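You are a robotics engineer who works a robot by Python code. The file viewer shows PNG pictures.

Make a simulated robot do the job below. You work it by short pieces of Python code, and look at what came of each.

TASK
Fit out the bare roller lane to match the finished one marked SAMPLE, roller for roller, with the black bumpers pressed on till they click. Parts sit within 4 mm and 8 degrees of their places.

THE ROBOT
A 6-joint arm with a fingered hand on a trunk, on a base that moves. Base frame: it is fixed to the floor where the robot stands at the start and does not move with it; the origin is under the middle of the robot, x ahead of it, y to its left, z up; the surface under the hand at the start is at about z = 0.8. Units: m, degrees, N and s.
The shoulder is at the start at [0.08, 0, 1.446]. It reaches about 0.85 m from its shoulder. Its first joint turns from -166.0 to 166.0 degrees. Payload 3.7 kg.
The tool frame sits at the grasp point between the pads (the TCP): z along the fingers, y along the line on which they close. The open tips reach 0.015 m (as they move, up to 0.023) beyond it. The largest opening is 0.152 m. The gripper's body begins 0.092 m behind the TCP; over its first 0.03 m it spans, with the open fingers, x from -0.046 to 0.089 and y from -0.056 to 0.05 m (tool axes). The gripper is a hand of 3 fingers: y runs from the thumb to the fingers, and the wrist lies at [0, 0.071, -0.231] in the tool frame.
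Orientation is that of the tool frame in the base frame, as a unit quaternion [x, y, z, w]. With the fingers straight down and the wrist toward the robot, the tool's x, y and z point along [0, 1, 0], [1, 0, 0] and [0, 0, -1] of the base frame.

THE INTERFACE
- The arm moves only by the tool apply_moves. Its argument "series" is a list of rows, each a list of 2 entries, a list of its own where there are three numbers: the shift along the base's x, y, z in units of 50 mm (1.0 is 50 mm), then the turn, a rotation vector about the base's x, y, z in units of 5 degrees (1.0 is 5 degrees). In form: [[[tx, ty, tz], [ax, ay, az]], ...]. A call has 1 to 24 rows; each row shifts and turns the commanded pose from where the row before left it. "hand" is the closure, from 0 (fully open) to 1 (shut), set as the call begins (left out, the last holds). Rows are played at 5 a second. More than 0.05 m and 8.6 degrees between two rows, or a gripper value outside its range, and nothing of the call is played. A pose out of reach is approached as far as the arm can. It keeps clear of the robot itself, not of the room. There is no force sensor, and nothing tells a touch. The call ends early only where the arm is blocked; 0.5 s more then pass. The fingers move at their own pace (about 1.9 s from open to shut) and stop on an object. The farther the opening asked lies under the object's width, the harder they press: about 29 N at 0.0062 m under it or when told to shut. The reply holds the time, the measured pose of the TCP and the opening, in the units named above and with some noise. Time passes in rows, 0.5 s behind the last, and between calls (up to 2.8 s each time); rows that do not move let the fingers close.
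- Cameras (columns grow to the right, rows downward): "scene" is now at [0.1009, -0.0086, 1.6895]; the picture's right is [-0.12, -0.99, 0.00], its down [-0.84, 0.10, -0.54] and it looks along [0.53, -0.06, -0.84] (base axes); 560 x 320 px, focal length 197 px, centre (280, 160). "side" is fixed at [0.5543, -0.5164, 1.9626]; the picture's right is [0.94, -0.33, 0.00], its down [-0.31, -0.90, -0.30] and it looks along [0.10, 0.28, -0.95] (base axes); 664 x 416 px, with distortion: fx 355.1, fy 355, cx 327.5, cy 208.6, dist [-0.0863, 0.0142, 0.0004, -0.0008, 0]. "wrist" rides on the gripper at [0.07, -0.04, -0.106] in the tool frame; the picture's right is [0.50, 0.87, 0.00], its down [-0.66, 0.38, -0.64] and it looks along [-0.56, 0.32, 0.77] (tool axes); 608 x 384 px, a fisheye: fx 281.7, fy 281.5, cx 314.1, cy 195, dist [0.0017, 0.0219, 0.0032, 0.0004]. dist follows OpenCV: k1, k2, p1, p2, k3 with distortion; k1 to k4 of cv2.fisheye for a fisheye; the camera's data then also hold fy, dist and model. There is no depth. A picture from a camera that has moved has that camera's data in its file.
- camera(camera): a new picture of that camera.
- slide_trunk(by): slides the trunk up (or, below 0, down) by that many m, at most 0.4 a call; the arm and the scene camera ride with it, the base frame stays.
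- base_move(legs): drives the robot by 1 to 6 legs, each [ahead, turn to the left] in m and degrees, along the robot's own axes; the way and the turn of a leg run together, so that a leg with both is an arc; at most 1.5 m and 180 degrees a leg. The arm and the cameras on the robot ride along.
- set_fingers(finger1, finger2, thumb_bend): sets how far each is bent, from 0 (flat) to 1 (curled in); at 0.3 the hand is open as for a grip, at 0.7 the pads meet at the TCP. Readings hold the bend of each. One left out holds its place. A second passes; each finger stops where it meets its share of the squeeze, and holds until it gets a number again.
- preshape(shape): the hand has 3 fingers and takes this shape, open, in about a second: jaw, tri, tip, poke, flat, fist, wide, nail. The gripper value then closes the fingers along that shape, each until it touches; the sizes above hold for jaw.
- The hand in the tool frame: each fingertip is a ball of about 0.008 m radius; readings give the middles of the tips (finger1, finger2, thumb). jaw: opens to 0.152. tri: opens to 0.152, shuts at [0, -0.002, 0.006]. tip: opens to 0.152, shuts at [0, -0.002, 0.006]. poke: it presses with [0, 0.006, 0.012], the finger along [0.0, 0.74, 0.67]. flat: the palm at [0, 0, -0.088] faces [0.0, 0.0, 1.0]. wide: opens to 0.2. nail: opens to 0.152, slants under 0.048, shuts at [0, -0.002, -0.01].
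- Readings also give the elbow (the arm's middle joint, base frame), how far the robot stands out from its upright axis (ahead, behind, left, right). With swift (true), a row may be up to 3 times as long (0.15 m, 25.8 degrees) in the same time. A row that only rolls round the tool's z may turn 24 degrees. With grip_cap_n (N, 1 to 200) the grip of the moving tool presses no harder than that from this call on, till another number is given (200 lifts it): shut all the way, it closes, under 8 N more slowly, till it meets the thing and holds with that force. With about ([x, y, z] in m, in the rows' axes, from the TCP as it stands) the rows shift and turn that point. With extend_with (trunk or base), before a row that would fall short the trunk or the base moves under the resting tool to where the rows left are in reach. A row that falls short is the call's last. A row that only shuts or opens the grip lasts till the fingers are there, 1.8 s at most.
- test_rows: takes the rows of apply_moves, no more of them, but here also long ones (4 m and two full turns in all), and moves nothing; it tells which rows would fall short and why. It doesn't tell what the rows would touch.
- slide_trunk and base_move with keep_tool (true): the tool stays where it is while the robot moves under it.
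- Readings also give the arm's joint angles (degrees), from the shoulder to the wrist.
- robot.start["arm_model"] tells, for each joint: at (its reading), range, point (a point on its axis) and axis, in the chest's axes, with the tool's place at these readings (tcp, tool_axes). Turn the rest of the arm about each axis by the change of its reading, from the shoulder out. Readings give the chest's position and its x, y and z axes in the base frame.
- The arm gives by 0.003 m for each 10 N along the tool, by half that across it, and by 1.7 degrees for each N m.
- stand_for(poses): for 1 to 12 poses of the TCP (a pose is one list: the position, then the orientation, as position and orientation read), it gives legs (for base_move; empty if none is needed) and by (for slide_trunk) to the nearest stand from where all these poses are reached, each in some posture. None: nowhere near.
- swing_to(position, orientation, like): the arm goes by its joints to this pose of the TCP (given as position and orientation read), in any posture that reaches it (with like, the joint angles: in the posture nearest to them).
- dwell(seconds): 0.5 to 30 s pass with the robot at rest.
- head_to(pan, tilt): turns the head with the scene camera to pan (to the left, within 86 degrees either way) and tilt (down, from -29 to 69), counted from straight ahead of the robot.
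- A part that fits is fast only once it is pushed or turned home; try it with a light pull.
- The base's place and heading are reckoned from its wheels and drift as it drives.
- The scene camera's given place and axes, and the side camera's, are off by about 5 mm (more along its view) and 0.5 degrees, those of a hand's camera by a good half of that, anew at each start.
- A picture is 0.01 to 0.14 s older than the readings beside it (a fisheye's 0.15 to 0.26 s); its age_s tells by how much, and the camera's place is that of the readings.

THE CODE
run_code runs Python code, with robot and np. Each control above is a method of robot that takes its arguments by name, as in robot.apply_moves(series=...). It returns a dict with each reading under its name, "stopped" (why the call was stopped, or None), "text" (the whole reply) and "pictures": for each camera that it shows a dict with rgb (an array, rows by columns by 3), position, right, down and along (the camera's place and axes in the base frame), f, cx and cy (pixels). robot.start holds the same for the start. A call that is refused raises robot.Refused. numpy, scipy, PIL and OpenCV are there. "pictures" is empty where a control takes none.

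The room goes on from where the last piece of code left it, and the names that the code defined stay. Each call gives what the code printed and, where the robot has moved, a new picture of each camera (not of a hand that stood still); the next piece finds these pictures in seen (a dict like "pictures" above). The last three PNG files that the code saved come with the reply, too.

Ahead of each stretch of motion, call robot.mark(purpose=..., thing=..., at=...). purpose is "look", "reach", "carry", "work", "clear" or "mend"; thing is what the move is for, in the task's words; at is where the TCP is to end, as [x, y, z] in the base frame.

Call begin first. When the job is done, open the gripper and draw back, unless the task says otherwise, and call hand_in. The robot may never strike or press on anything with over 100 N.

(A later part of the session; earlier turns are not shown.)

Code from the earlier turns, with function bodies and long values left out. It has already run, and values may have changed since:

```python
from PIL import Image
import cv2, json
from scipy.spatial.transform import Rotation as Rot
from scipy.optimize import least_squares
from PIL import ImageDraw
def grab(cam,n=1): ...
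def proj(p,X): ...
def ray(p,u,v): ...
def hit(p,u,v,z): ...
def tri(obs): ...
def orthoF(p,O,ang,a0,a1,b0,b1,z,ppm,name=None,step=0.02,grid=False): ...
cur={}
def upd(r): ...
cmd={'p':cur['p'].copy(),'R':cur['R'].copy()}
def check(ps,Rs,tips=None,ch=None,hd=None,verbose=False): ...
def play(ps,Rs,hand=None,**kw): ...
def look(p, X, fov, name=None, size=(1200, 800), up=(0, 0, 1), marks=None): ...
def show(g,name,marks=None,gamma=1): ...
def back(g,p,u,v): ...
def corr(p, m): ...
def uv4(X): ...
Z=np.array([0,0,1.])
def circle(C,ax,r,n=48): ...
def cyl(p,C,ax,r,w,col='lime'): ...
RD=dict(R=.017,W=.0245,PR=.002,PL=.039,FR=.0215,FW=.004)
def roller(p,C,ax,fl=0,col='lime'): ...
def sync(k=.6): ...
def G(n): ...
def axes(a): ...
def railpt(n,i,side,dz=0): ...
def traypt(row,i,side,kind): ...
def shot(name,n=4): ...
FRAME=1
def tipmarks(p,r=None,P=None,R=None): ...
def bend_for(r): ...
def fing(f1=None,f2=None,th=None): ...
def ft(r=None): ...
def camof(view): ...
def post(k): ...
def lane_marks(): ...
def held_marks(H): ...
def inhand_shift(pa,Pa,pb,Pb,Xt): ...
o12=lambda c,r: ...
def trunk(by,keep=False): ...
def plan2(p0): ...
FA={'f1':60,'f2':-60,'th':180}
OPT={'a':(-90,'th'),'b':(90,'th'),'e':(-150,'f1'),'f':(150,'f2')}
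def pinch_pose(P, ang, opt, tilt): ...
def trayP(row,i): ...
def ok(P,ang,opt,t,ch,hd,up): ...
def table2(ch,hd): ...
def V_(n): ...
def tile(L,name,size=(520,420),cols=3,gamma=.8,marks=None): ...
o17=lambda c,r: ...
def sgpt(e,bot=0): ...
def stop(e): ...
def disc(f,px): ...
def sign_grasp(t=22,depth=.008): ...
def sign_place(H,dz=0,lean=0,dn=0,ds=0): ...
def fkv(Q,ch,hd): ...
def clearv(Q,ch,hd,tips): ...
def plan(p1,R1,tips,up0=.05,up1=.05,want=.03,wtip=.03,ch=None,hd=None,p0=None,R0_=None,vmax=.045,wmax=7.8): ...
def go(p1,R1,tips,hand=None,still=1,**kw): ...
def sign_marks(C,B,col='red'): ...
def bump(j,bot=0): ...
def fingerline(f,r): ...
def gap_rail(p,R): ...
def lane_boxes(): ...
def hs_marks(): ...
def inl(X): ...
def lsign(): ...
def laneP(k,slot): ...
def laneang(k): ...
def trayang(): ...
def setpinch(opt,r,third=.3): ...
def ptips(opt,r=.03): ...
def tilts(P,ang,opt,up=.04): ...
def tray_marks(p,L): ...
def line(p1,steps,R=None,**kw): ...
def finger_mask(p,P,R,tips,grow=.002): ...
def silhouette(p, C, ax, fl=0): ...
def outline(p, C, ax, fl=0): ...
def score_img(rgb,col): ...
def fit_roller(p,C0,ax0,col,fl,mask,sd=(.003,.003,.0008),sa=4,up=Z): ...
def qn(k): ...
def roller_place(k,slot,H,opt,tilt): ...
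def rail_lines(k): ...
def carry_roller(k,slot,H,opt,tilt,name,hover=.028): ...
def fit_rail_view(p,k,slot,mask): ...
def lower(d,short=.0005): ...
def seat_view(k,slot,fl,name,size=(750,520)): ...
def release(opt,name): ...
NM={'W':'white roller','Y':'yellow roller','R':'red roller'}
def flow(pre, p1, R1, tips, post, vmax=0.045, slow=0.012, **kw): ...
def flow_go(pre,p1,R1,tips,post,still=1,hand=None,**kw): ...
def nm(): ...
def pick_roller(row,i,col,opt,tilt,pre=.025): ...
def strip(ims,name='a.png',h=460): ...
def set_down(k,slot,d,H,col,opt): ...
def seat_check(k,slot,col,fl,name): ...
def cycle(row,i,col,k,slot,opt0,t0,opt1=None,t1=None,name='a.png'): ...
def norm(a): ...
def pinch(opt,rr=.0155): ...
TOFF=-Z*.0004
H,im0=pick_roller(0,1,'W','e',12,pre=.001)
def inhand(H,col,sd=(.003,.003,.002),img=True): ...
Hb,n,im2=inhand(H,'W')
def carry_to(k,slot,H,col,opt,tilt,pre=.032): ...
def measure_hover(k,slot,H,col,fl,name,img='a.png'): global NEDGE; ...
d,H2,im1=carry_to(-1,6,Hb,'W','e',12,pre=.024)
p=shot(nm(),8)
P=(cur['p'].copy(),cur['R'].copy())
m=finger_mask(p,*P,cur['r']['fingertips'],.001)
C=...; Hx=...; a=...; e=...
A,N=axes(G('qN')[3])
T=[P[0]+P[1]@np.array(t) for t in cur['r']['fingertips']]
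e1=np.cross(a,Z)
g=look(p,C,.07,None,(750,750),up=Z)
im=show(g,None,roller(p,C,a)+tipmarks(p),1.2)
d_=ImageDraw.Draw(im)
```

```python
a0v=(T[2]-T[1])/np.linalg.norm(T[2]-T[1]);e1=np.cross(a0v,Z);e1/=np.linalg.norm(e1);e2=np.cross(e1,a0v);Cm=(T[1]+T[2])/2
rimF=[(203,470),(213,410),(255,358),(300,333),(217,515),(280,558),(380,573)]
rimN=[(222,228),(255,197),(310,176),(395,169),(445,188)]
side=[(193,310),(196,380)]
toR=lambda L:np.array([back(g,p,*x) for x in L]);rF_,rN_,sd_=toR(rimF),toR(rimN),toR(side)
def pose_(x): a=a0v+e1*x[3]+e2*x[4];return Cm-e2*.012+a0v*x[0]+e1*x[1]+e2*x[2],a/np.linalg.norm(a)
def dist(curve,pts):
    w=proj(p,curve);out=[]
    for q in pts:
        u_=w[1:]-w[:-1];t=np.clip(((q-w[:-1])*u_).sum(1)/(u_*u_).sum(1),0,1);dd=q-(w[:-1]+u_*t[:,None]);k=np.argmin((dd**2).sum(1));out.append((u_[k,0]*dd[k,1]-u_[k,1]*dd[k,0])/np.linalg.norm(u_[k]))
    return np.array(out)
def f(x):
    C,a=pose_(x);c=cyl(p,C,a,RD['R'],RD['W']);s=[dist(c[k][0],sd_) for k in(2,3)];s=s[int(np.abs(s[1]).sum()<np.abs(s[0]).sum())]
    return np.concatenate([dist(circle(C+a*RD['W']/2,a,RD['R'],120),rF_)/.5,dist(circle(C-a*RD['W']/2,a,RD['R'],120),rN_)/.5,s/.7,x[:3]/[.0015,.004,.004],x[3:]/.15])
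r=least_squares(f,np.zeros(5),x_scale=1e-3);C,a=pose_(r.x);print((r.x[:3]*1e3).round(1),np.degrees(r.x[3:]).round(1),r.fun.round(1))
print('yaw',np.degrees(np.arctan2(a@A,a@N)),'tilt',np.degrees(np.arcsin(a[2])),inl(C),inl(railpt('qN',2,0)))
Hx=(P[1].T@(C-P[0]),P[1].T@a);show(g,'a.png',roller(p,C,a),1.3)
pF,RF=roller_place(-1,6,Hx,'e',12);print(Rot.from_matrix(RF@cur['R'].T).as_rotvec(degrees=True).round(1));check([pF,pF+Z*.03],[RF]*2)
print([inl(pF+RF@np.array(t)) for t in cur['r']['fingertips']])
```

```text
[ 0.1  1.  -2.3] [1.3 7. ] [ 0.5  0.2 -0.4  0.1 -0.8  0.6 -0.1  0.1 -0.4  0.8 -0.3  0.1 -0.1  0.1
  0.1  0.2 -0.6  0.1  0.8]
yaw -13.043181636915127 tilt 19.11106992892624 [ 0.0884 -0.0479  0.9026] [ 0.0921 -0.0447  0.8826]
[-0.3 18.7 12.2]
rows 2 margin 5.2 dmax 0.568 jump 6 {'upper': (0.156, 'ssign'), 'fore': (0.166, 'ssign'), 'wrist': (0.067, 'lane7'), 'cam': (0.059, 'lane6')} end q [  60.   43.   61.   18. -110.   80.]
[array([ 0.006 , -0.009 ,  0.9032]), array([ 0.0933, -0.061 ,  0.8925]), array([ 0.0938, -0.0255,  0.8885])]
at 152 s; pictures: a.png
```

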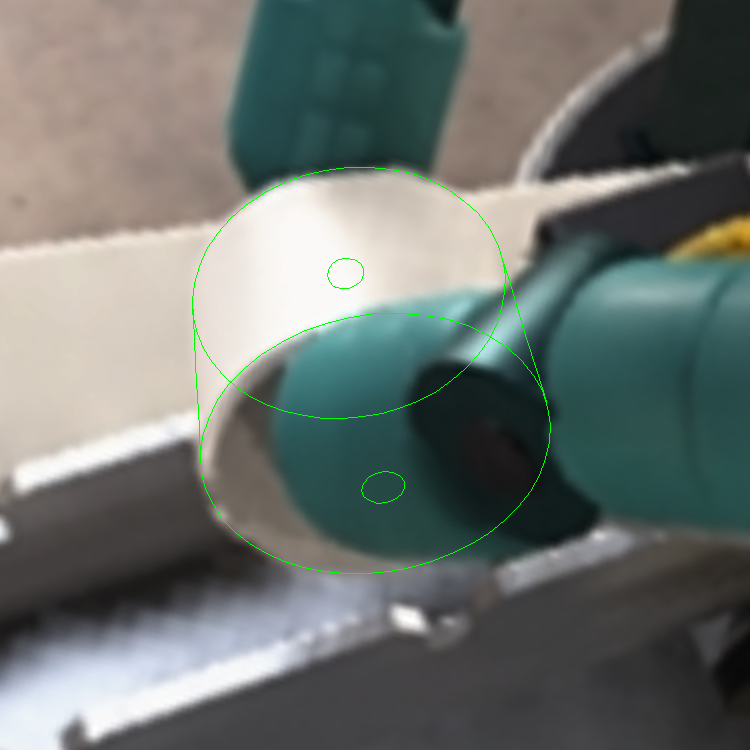

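```python
import inspect
p=shot(nm());C=cur['p']+cur['R']@Hx[0];a_=cur['R']@Hx[1]
print(cur['r']['fingertips'],cur['r']['bend'],inl(C))
im1=show(look(p,C-Z*.015,.16,None,(750,560),up=Z),None,roller(p,C,a_,0)+rail_lines(-1)+tipmarks(p),.9)
im2=show(look(p,C-Z*.015,.16,None,(750,560),up=Z),None,None,.9)
strip([im1,im2],'a.png',h=560)
Image.fromarray(p['rgb']).resize((1216,768)).save('b.png')
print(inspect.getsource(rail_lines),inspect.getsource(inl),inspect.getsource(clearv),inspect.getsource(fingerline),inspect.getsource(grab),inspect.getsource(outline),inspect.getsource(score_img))
```

```text
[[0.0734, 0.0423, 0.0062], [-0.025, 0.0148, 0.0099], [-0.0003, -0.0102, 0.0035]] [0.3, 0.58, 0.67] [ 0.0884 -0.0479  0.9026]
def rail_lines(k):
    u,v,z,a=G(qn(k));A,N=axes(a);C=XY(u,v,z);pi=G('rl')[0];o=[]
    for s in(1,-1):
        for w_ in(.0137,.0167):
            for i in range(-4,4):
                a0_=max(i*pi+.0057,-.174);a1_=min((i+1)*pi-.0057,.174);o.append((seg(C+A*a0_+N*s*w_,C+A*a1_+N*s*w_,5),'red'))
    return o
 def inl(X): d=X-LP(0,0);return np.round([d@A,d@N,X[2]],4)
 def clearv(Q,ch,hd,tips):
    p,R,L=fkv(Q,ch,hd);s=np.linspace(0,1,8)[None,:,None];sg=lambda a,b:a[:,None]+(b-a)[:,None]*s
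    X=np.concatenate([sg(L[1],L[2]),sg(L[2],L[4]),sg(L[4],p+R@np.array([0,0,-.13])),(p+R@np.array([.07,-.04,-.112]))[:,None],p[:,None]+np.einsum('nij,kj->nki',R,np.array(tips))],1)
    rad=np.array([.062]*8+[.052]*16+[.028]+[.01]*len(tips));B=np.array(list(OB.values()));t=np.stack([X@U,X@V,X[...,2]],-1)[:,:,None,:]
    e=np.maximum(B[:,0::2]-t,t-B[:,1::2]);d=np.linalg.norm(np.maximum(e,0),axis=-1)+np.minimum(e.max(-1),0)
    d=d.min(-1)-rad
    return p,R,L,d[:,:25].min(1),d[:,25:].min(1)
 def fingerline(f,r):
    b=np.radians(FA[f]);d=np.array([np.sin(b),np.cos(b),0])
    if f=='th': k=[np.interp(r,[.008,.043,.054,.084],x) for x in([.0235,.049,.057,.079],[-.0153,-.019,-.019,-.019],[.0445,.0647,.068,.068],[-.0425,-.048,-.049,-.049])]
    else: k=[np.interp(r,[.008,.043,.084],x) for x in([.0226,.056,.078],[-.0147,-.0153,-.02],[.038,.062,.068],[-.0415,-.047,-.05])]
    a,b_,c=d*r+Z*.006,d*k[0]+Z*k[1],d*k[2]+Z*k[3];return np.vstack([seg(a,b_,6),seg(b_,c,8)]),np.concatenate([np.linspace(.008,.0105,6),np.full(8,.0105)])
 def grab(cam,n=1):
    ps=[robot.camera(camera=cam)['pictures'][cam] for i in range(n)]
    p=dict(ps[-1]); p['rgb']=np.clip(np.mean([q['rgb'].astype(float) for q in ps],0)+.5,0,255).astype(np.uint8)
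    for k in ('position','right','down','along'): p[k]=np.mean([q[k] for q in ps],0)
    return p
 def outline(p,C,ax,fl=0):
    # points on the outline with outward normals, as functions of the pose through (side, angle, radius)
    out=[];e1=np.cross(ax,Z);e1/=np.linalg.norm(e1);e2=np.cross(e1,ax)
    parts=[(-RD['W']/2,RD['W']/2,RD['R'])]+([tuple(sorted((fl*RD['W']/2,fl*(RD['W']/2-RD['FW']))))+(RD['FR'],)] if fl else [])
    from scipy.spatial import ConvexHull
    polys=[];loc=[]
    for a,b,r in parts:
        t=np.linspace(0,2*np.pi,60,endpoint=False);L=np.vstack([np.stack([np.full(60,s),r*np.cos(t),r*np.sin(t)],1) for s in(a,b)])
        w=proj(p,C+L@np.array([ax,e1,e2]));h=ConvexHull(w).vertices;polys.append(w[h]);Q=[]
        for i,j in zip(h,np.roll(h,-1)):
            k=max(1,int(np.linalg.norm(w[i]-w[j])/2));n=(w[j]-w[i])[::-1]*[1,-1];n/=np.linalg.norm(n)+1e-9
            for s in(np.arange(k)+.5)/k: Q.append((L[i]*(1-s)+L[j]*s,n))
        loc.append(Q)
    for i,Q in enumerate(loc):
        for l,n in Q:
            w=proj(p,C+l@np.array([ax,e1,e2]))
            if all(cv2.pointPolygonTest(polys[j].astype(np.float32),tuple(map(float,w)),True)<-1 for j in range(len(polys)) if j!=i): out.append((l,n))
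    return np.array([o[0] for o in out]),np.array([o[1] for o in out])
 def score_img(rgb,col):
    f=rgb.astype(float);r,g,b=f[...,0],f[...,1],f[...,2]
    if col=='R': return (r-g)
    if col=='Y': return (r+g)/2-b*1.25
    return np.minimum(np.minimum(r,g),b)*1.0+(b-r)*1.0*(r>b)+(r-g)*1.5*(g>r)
at 152 s; pictures: a.png, b.png
```

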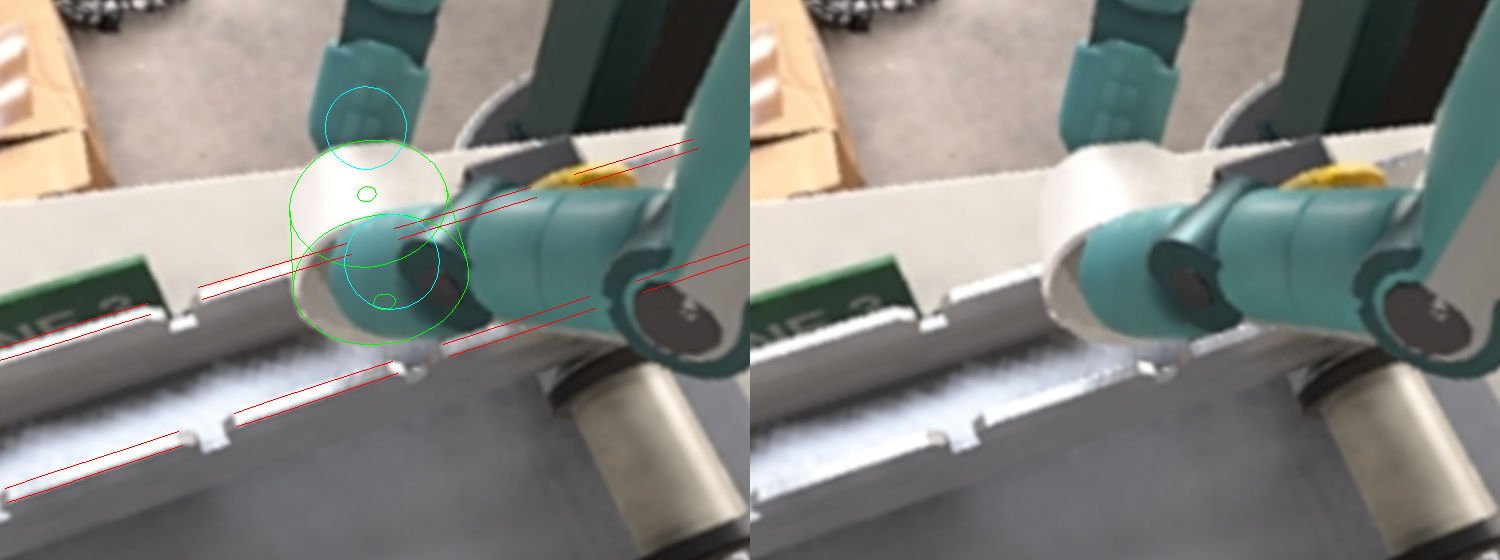

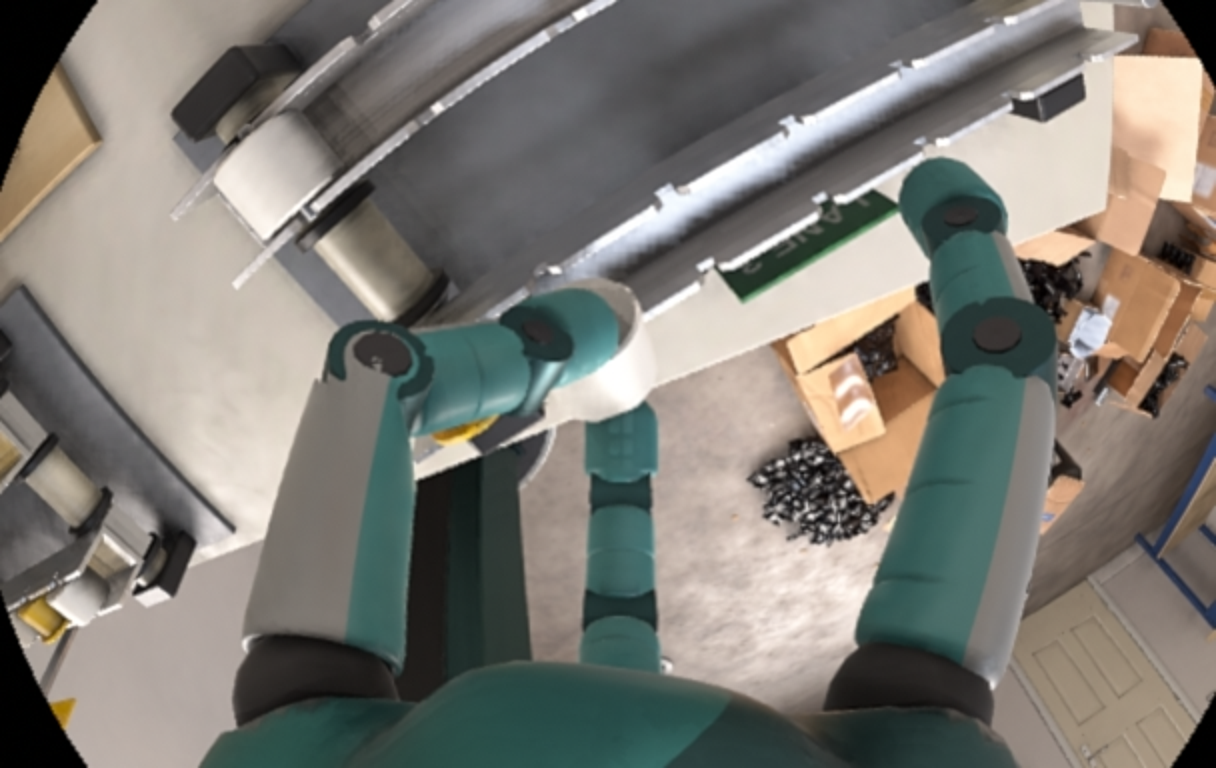

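```python
pF,RF=roller_place(-1,6,Hx,'e',12)
from scipy.spatial.transform import Slerp
C0_=cmd['p']+cmd['R']@Hx[0];C1_=pF+RF@Hx[0]+Z*.026
ss=[.1,.33,.6,.85,1,1];Rs=list(Slerp([0,1],Rot.from_matrix([cmd['R'],RF]))(ss).as_matrix())
ps=[C0_+(C1_-C0_)*s+Z*.002*np.sin(np.pi*s)-R@Hx[0] for s,R in zip(ss,Rs)]
tp=[np.array(t) for t in cur['r']['fingertips']]
check(ps,Rs,tp)
for P_,R_ in zip(ps,Rs): print([inl(P_+R_@t) for t in tp])
robot.mark(purpose='carry',thing='white roller',at=pF.tolist())
play(ps,Rs);ft()
p=shot(nm());C=cur['p']+cur['R']@Hx[0];a_=cur['R']@Hx[1];print(inl(C))
im1=show(look(p,C-Z*.015,.14,None,(750,560),up=Z),None,roller(p,C,a_,0)+rail_lines(-1)+tipmarks(p),.9)
im2=show(look(p,C-Z*.015,.14,None,(750,560),up=Z),None,None,.9)
strip([im1,im2],'a.png',h=560)
```

```text
rows 6 margin 5.9 dmax 0.558 jump 5 {'upper': (0.152, 'ssign'), 'fore': (0.162, 'ssign'), 'wrist': (0.093, 'lane7'), 'cam': (0.085, 'lane6'), 'tips': (0.008, 'lane6')} end q [  60.   43.   60.   18. -109.   80.]
[array([-0.0023, -0.037 ,  0.9378]), array([ 0.093 , -0.0664,  0.915 ]), array([ 0.0866, -0.0318,  0.9213])]
[array([-6.000e-04, -2.960e-02,  9.376e-01]), array([ 0.093 , -0.0652,  0.9172]), array([ 0.0883, -0.03  ,  0.921 ])]
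[array([ 0.0017, -0.0211,  0.9356]), array([ 0.0931, -0.0637,  0.9187]), array([ 0.0905, -0.028 ,  0.9193])]
[array([ 0.0042, -0.0134,  0.932 ]), array([ 0.0932, -0.062 ,  0.9188]), array([ 0.0925, -0.0264,  0.9165])]
[array([ 0.006 , -0.009 ,  0.9292]), array([ 0.0933, -0.061 ,  0.9185]), array([ 0.0938, -0.0255,  0.9145])]
[array([ 0.006 , -0.009 ,  0.9292]), array([ 0.0933, -0.061 ,  0.9185]), array([ 0.0938, -0.0255,  0.9145])]
t 153.6 err [-0.7 -0.3 -0.2] [-0.04 -0.05  0.58] q [  59.8   42.7   60.9   18.3 -109.4   79.4] chest [0.2309 0.0929 1.3614] bend [0.3, 0.58, 0.67] open 0.0742
t 153.6 r [84.7 30.2 10.2] z [ 6.2 10.4  3.5] bend [0.3, 0.58, 0.67] stopped None
[ 0.0917 -0.0454  0.9021]
at 154 s; pictures: scene, wrist, side, a.png
```

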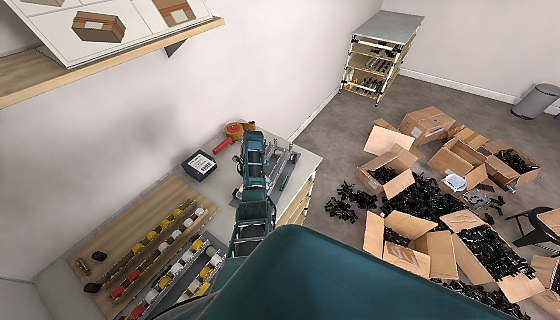

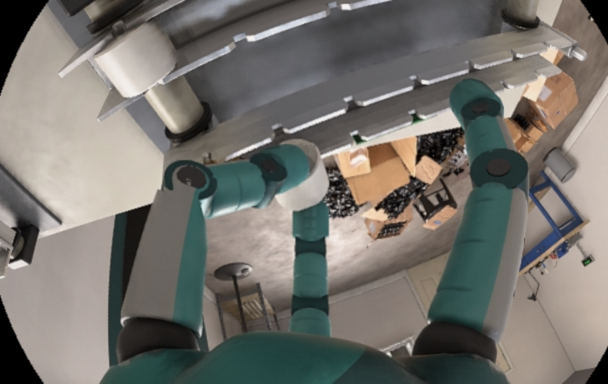

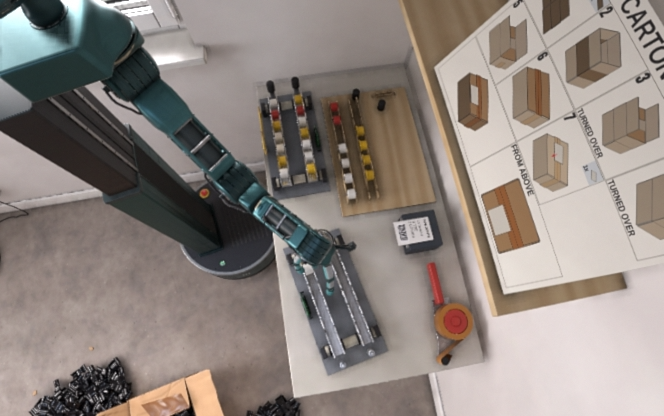

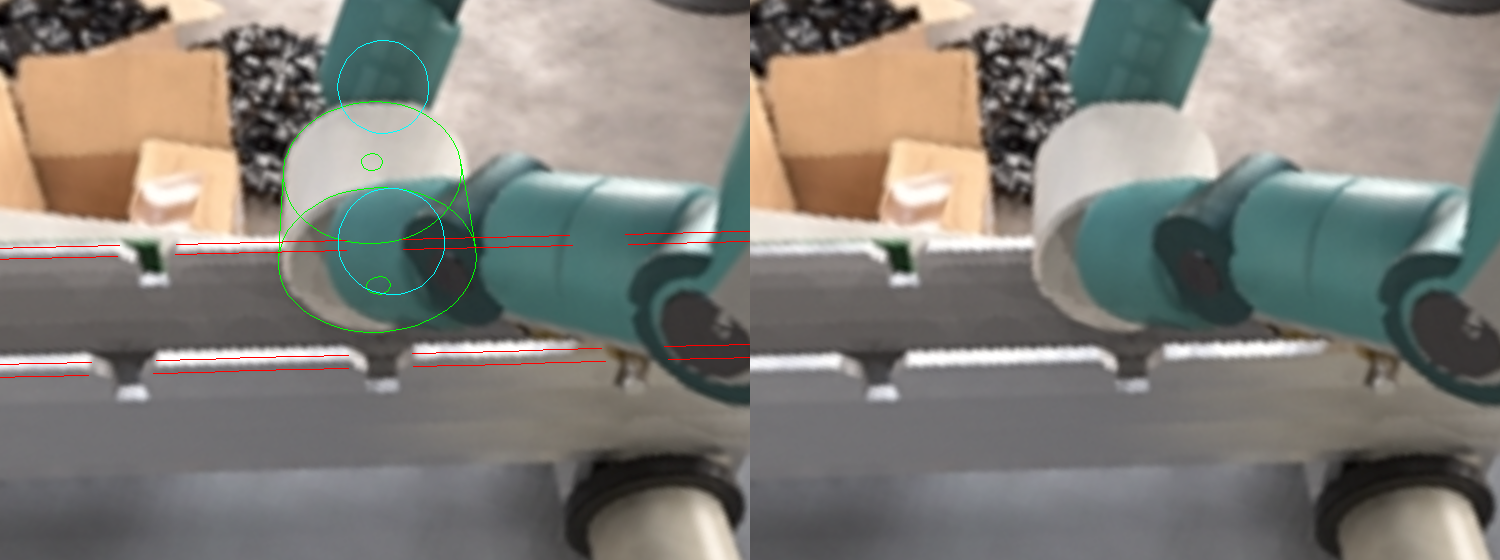

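```python
d,H2,im=measure_hover(-1,6,Hx,'W',0,nm());im.save('a.png');print(d,H2,NEDGE)
for f in ('f2','th','f1'):
    t=dict(zip(('f1','f2','th'),cur['r']['fingertips']))[f];X_,rad=fingerline(f,np.hypot(t[0],t[1]))
    print(f,[tuple(inl(pF+RF@x)) for x in X_[[0,3,5,9,13]]])
```

```text
roller fit: shift (axial, along, up) mm [-0.1 -0.5  0.6] axis deg [ 0.2 -0.6] n 38 rms px 0.38
rail in view: dn -1.8 (score 105) ds 0.4 (score 122) n 169
to go: along 0.4 across -1.0 down 26.4; axis yaw 0.0 tilt -0.0
[-0.00096416  0.00033863 -0.02637777] (array([-0.01273317, -0.00102998,  0.01998363]), array([ 0.70777874, -0.64946762, -0.27792277])) 38
f2 [(np.float64(0.0949), np.float64(-0.0609), np.float64(0.8962)), (np.float64(0.1003), np.float64(-0.0649), np.float64(0.9097)), (np.float64(0.1038), np.float64(-0.0676), np.float64(0.9187)), (np.float64(0.1081), np.float64(-0.0678), np.float64(0.9314)), (np.float64(0.1137), np.float64(-0.0681), np.float64(0.9484))]
th [(np.float64(0.0929), np.float64(-0.026), np.float64(0.8862)), (np.float64(0.1019), np.float64(-0.0165), np.float64(0.8949)), (np.float64(0.1079), np.float64(-0.0102), np.float64(0.9007)), (np.float64(0.1166), np.float64(-0.0011), np.float64(0.9083)), (np.float64(0.1281), np.float64(0.0111), np.float64(0.9185))]
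f1 [(np.float64(0.006), np.float64(-0.009), np.float64(0.9034)), (np.float64(0.0135), np.float64(-0.0057), np.float64(0.9173)), (np.float64(0.0186), np.float64(-0.0036), np.float64(0.9265)), (np.float64(0.0257), np.float64(-0.0012), np.float64(0.9378)), (np.float64(0.0352), np.float64(0.0021), np.float64(0.9528))]
at 154 s; pictures: a.png
```

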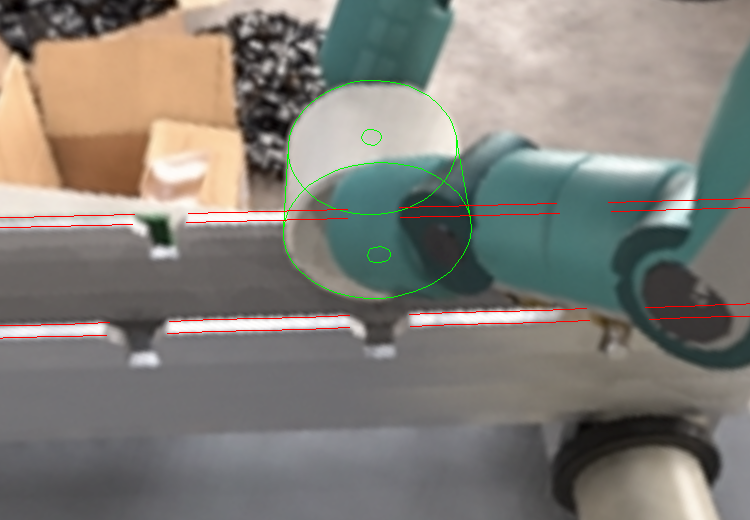

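```python
A_,N_=axes(G('qN')[3]);p0=cmd['p']+A_*.0004-N_*.0007;dz=-.0244
play([p0+Z*dz*s for s in(.06,.28,.54,.75,.9,1,1)],[cmd['R']]*7);ft()
p=shot(nm());m=finger_mask(p,cur['p'],cur['R'],cur['r']['fingertips'])
C0_=cur['p']+cur['R']@H2[0];C,a_,e=fit_roller(p,C0_,cur['R']@H2[1],'W',0,m,sd=(.002,.003,.001),sa=3);print(inl(C0_),inl(C))
im1=show(look(p,C,.10,None,(750,560),up=Z),None,roller(p,C0_,cur['R']@H2[1],0)+rail_lines(-1),.9)
im2=show(look(p,C,.10,None,(750,560),up=Z),None,None,.9)
strip([im1,im2],'a.png',h=560)
```

```text
t 155.1 err [-1.  -1.5  0.8] [-0.04 -0.05  0.58] q [  59.8   42.2   56.6   17.8 -104.9   77.8] chest [0.2309 0.0925 1.3614] bend [0.3, 0.57, 0.67] open 0.0738
t 155.1 r [84.7 30.2  8.6] z [ 6.2 11.6  3.1] bend [0.3, 0.57, 0.67] stopped None
roller fit: shift (axial, along, up) mm [ 2.3 -0.1 -0.7] axis deg [-0.1  0.2] n 25 rms px 0.52
[ 0.0914 -0.0466  0.8793] [ 0.0915 -0.0443  0.8786]
at 155 s; pictures: scene, wrist, side, a.png
```

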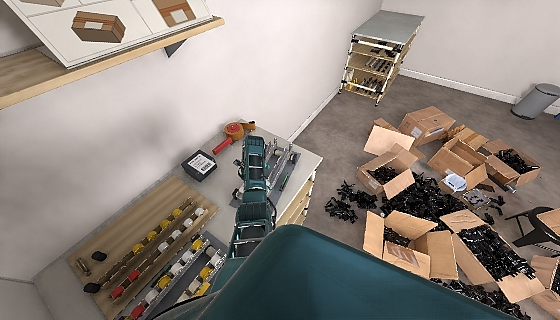

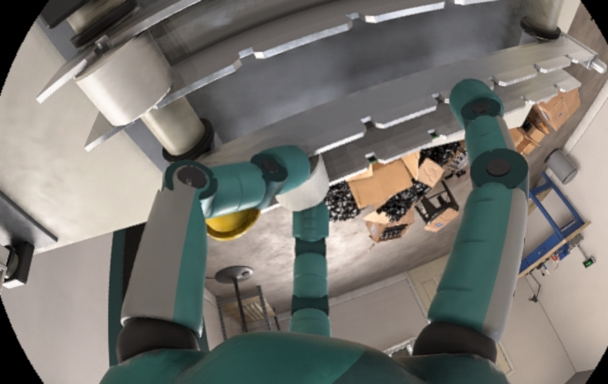

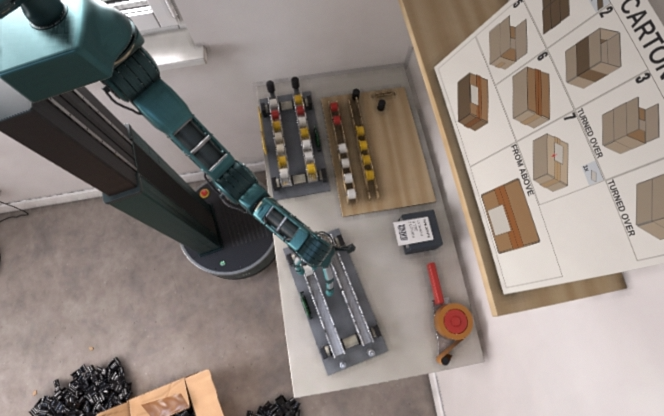

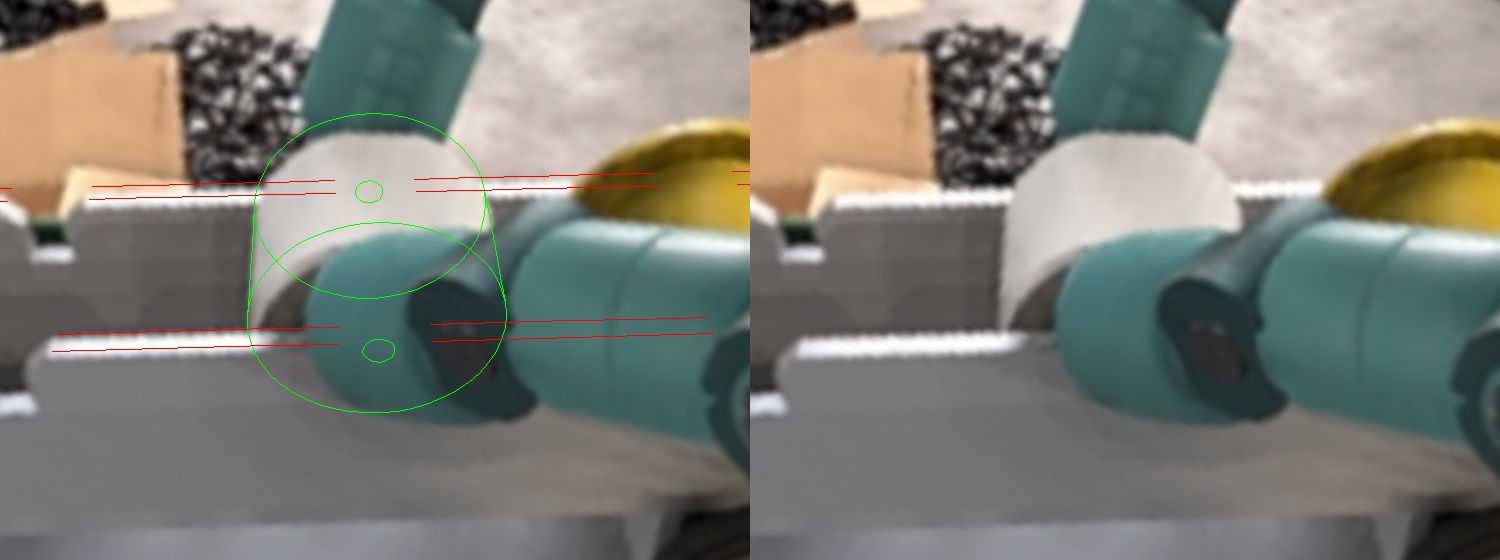

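```python
print([inl(cur['p']+cur['R']@t) for t in ptips('e',.03)])
release('e','white roller');im=seat_check(-1,6,'W',0,nm());im.save('a.png')
```

```text
[array([ 0.0058, -0.0101,  0.9058]), array([ 0.0935, -0.0625,  0.8986]), array([ 0.1051, -0.0149,  0.8813])]
t 156.3 r [84.7 31.4 30.2] z [6.2 6.1 5.8] bend [0.3, 0.58, 0.58] stopped None
at 156 s; pictures: scene, wrist, side, a.png
```

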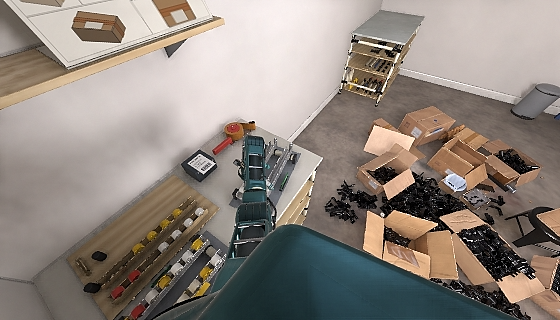

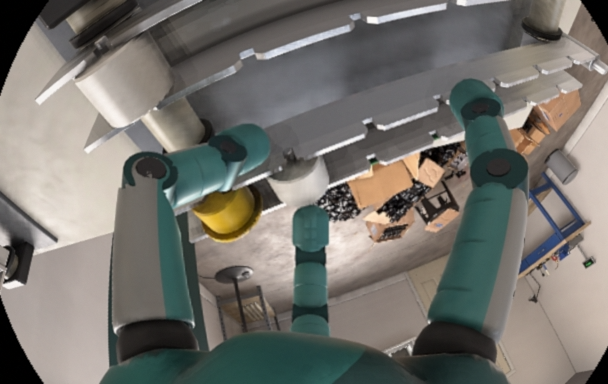

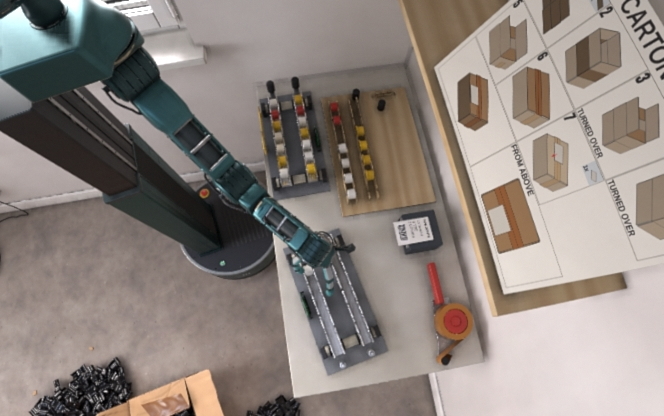

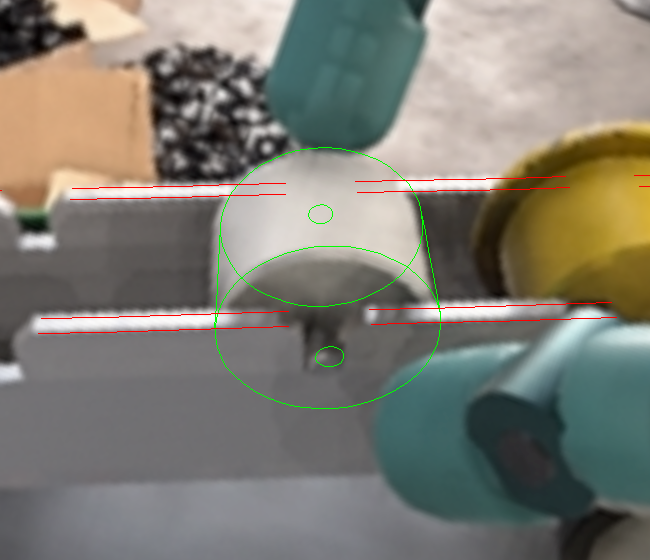

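```python
def pinch(opt,rf=.015,rt=.0187):
    t=OPT[opt][1];v={f:(None if f==t else bend_for(rt if f=='th' else (rf if t!='th' else .0165))) for f in FA};r=fing(v['f1'],v['f2'],v['th'])
    T=[np.array(x) for x,f in zip(r['fingertips'],('f1','f2','th')) if f!=t];g=np.linalg.norm(T[0]-T[1]);print('tip gap %.1f'%(g*1e3));return g
print(tilts(trayP(0,0),trayang(),'e'),tilts(laneP(-1,5),laneang(-1),'e'))
sync(.3)
H,im0=pick_roller(0,0,'W','e',12,pre=.032);im0.save('a.png');print(H)
```

```text
[6, 8, 10, 12, 14, 16, 18, 20, 22, 24, 26, 28, 30, 32, 34, 36] [6, 8, 10, 12, 14, 16, 18, 20, 22, 24, 26, 28, 30, 32, 34, 36]
{'arm': 0.043, 'tip': 0.03, 'margin': 3.9, 'zmax': 0.957, 'q': [9.0, 23.0, 86.0, 9.0, -75.0, 148.0]}
t 159.9 err [-0.5  1.3 -1.4] [ 0.01  0.26 -0.1 ] q [  8.9  22.5  81.6   8.7 -70.  147.1] chest [0.2309 0.0931 1.3614] bend [0.3, 0.58, 0.58] open 0.088
t 161.2 r [84.7 22.1 19.3] z [6.2 9.4 7.1] bend [0.3, 0.62, 0.65] stopped None
tip gap 35.8
(array([-0.01245673, -0.0071919 ,  0.02003763]), array([ 5.00000000e-01, -8.66025404e-01, -5.74010126e-17]))
at 161 s; pictures: scene, wrist, side, a.png
```

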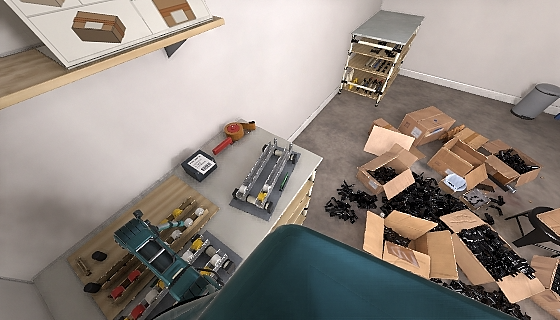

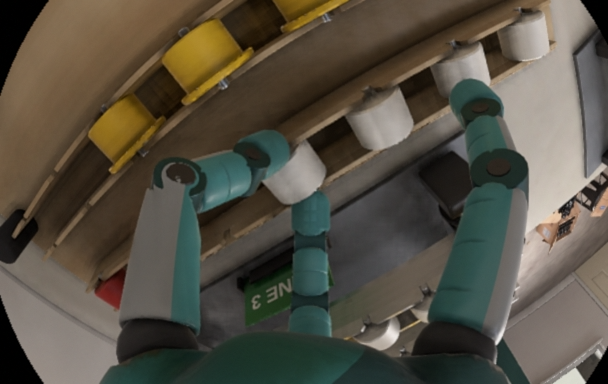

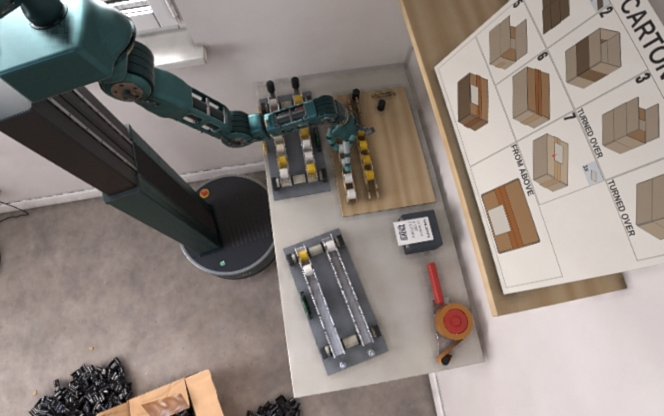

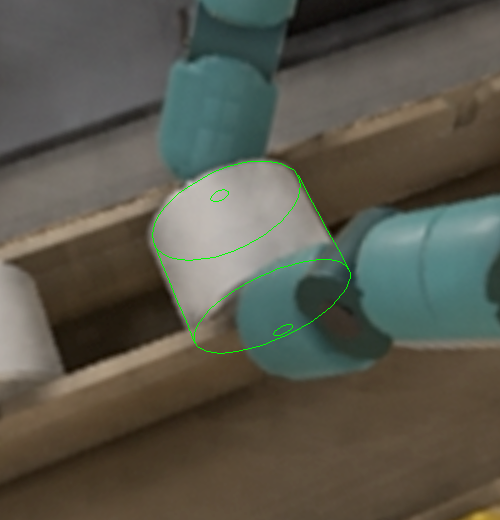

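```python
d,H2,im1=carry_to(-1,5,H,'W','e',12);im1.save('a.png');print(H2,NEDGE)
```

```text
{'arm': 0.043, 'tip': 0.026, 'margin': 10.1, 'zmax': 0.98, 'q': [71.0, 45.0, 62.0, 36.0, -103.0, 83.0]}
t 165.6 err [ 0.3 -0.1 -1.5] [-0.01 -0.22  0.03] q [ 71.2  44.   57.7  35.9 -98.5  80.1] chest [0.2307 0.0926 1.3614] bend [0.3, 0.69, 0.64] open 0.0801
t 165.6 r [84.7 12.  19.2] z [6.2 5.3 6.3] bend [0.3, 0.69, 0.64] stopped None
roller fit: shift (axial, along, up) mm [ 0.1 -0.8  0.1] axis deg [ 0.6 -0.1] n 5 rms px 0.37
rail in view: dn -2.1 (score 90) ds 0.4 (score 39) n 198
to go: along -0.3 across -2.6 down 26.6; axis yaw -0.6 tilt 0.1
(array([-0.01309254, -0.00769816,  0.01980133]), array([ 0.50835812, -0.86113412,  0.00447838])) 5
at 166 s; pictures: scene, wrist, side, a.png
```

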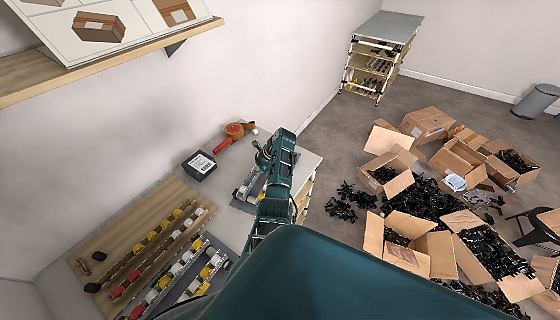

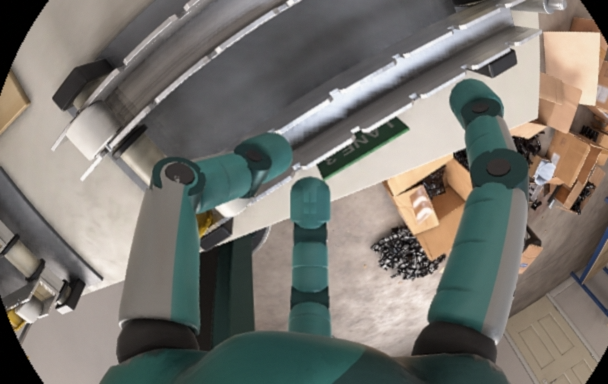

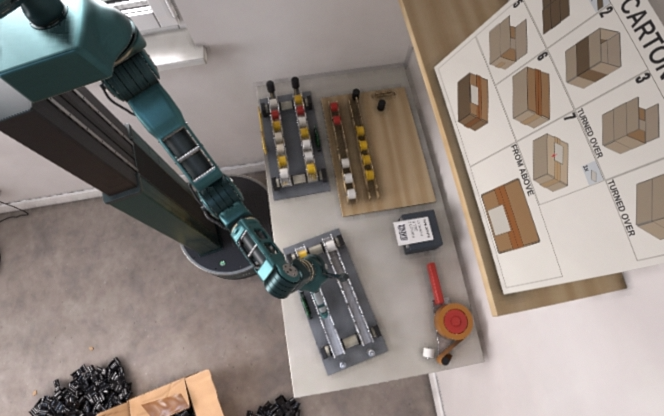

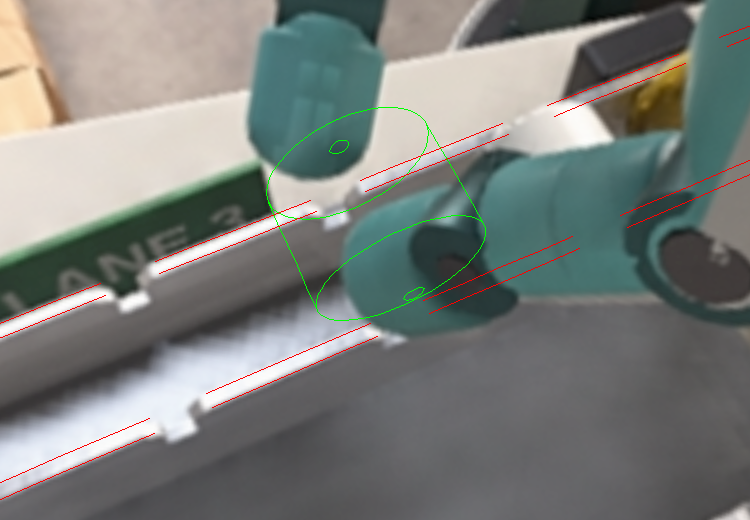

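```python
s1=grab('side',6);Image.fromarray(s1['rgb'][190:416,250:520]).resize((1350,1130),Image.BICUBIC).save('a.png')
c1=grab('scene',6);Image.fromarray(c1['rgb'][90:240,160:350]).resize((1330,1050),Image.BICUBIC).save('b.png')
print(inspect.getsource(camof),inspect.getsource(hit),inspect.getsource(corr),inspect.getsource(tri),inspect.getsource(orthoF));print(RD,FRAME)
```

```text
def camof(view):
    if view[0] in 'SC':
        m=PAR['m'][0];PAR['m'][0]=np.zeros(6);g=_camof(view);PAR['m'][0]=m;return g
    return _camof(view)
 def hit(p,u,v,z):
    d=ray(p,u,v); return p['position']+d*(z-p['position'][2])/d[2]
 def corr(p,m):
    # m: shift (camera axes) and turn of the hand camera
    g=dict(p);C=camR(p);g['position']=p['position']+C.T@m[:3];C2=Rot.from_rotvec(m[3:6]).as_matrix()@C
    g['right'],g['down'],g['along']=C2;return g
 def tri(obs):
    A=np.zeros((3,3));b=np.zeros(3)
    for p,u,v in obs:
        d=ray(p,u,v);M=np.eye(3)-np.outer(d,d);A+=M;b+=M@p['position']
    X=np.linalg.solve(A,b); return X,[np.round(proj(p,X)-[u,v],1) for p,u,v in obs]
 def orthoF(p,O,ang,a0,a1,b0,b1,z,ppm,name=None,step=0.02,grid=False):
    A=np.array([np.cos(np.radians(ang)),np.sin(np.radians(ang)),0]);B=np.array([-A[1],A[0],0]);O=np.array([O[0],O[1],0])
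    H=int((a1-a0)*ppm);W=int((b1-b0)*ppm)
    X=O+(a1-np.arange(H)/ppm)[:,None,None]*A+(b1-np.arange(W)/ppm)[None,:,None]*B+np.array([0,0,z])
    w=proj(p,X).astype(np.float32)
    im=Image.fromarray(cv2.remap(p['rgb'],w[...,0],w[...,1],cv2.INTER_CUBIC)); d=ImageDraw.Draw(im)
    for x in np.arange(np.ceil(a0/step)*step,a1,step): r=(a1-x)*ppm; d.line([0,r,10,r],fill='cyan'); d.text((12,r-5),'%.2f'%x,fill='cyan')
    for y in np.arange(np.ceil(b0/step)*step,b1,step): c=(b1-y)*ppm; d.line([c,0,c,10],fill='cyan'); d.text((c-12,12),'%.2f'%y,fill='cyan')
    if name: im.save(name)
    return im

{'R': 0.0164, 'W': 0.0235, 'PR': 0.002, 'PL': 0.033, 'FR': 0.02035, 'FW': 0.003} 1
at 167 s; pictures: a.png, b.png
```

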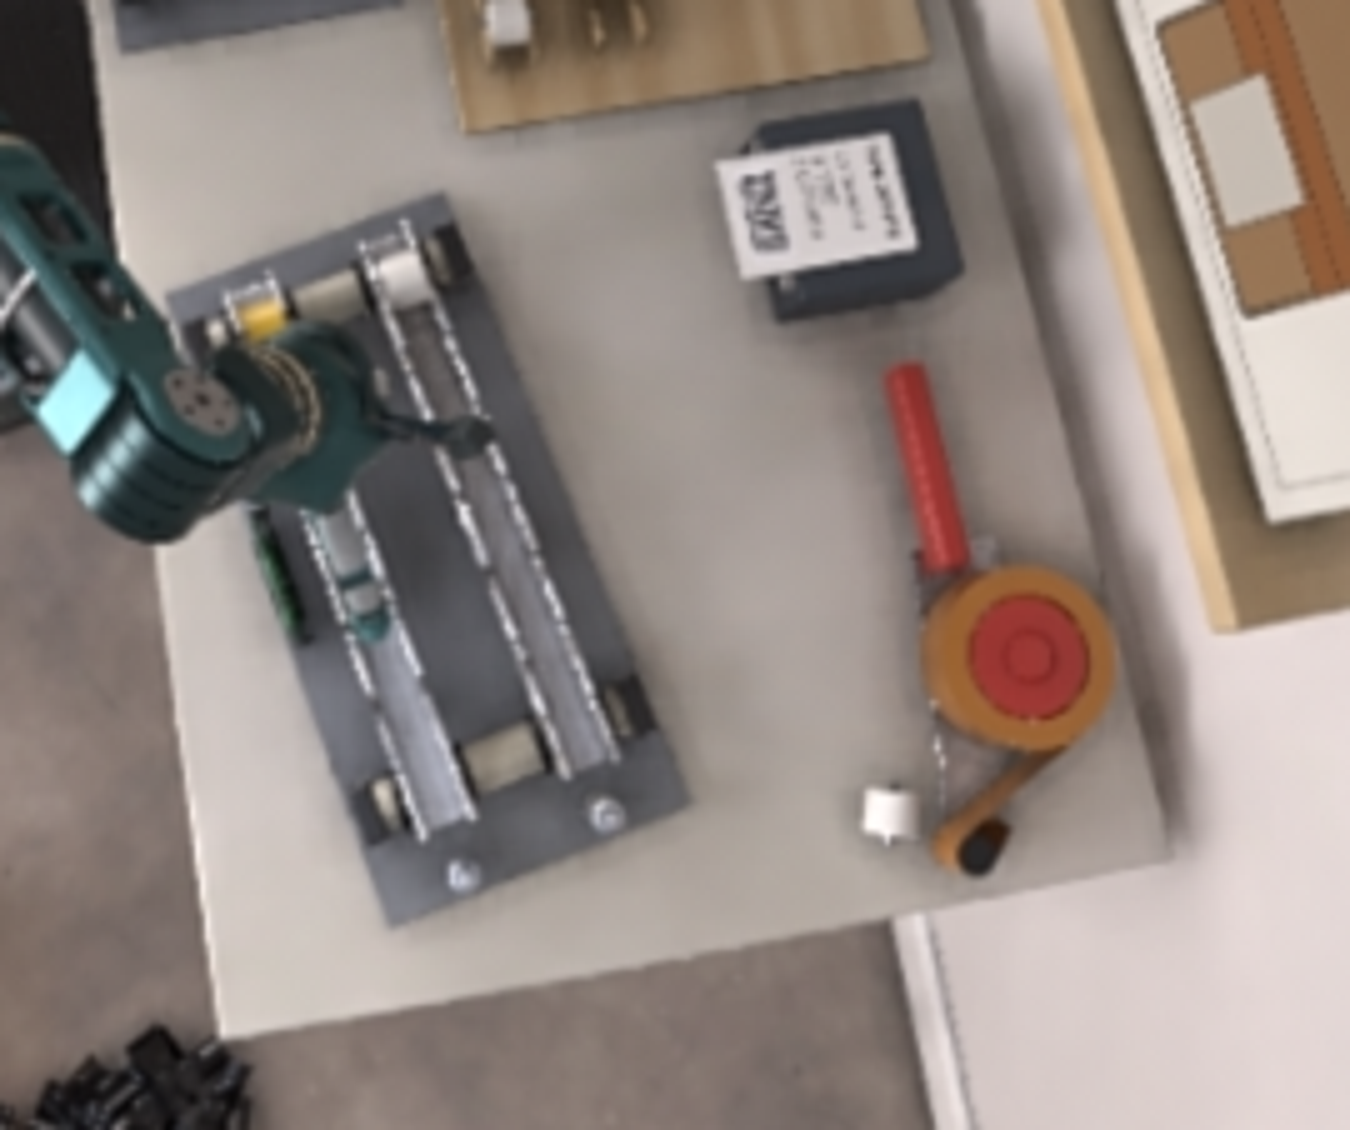

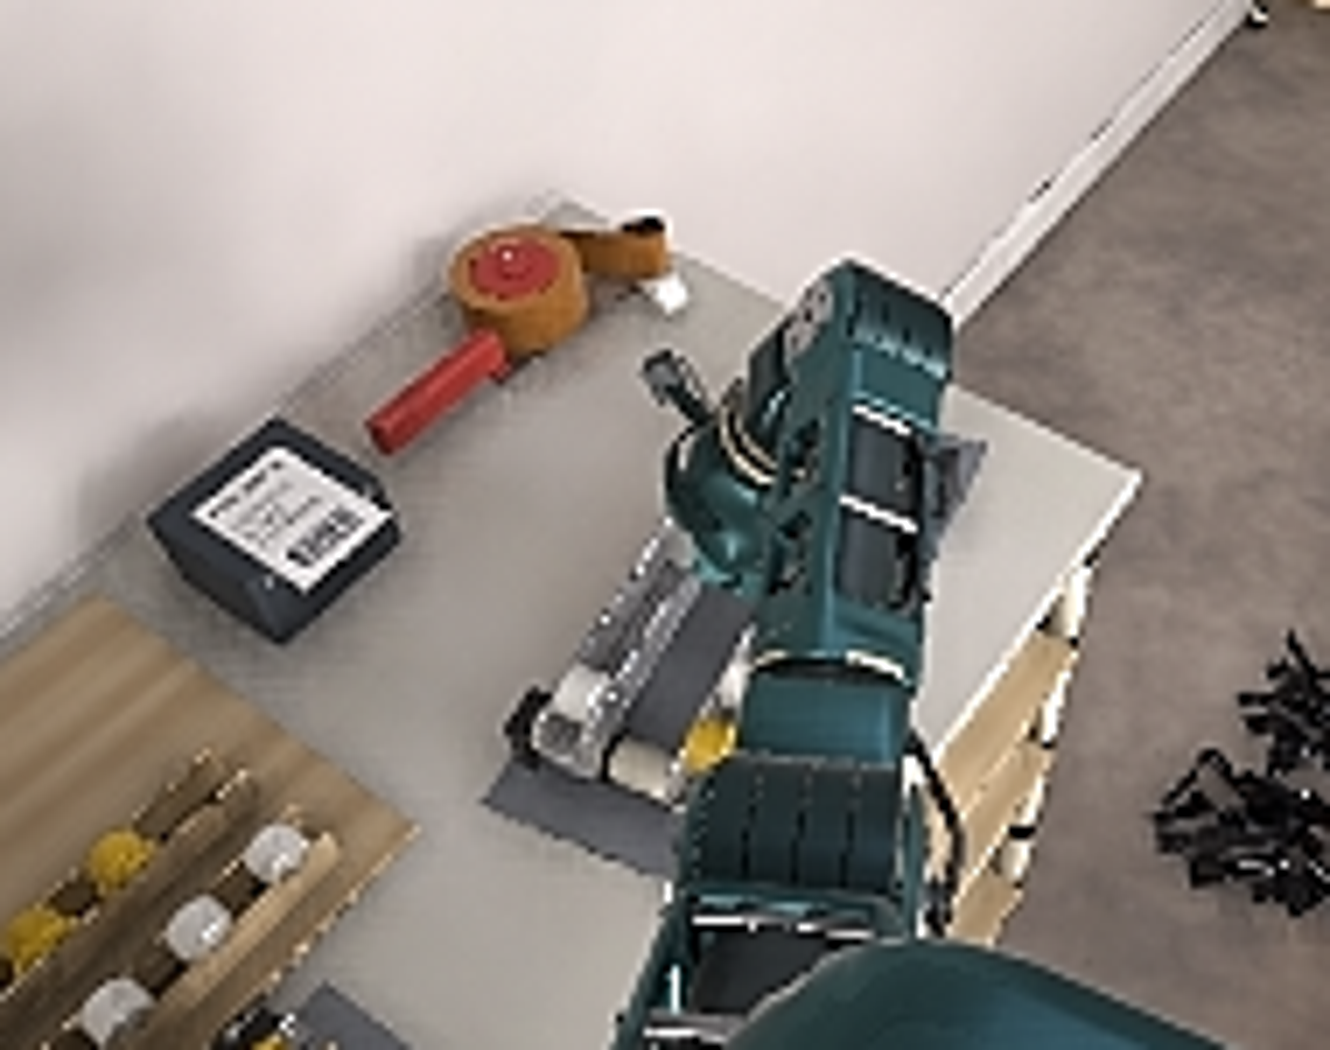

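```python
Sx=camof('S');XT=hit(Sx,428.2,352.3,0.797+.0164);print('table roller',uv4(XT))
robot.mark(purpose='reach',thing='white roller',at=trayP(0,-1).tolist())
setpinch('e',.030)
def pinch(opt,rf=.015,rt=.0218):
    t=OPT[opt][1];v={f:(None if f==t else bend_for(rt if f=='th' else (rf if t!='th' else .0185))) for f in FA};r=fing(v['f1'],v['f2'],v['th'])
    T=[np.array(x) for x,f in zip(r['fingertips'],('f1','f2','th')) if f!=t];g=np.linalg.norm(T[0]-T[1]);print('tip gap %.1f'%(g*1e3));return g
CAP=6
def pick_roller(row,i,col,opt,tilt,pre=.025):
    fl=-1 if col=='Y' else 0
    pG,RG_=pinch_pose(trayP(row,i),trayang(),opt,tilt);pG=pG+TOFF
    robot.mark(purpose='reach',thing=NM[col],at=pG.tolist())
    ps,Rs=flow(pre,pG,RG_,ptips(opt),.025,up0=.03,up1=.03);play(ps,Rs,grip_cap_n=CAP)
    pinch(opt)
    C=traypt(row,i,0,'pin')+TOFF;Nt=axes(G('tr')[3])[1];p=shot(nm(),2)
    im=show(look(p,C,.10,None,(500,520),up=Z),None,roller(p,C,Nt,fl),.8)
    H=(RG_.T@(C-pG),RG_.T@Nt)
    return H,im
sync(.3);H,im0=pick_roller(0,-1,'W','e',12,pre=.008);im0.save('a.png')
```

```text
table roller [ 0.9182 -0.5712  0.8134]
t 167.9 r [84.7 31.2 31. ] z [6.2 6.8 6. ] bend [0.3, 0.58, 0.58] stopped None
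{'arm': 0.044, 'tip': 0.03, 'margin': 13.1, 'zmax': 0.948, 'q': [17.0, 24.0, 85.0, 13.0, -76.0, 140.0]}
t 171.4 err [-0.6 -0.1 -1.2] [-0.09 -0.08 -0.06] q [ 16.8  22.8  81.1  13.3 -70.9 139. ] chest [0.2309 0.093  1.3614] bend [0.3, 0.58, 0.58] open 0.0877
t 172.7 r [84.7 22.9 24.2] z [6.2 8.2 5.7] bend [0.3, 0.61, 0.62] stopped None
tip gap 41.3
at 173 s; pictures: scene, wrist, side, a.png
```

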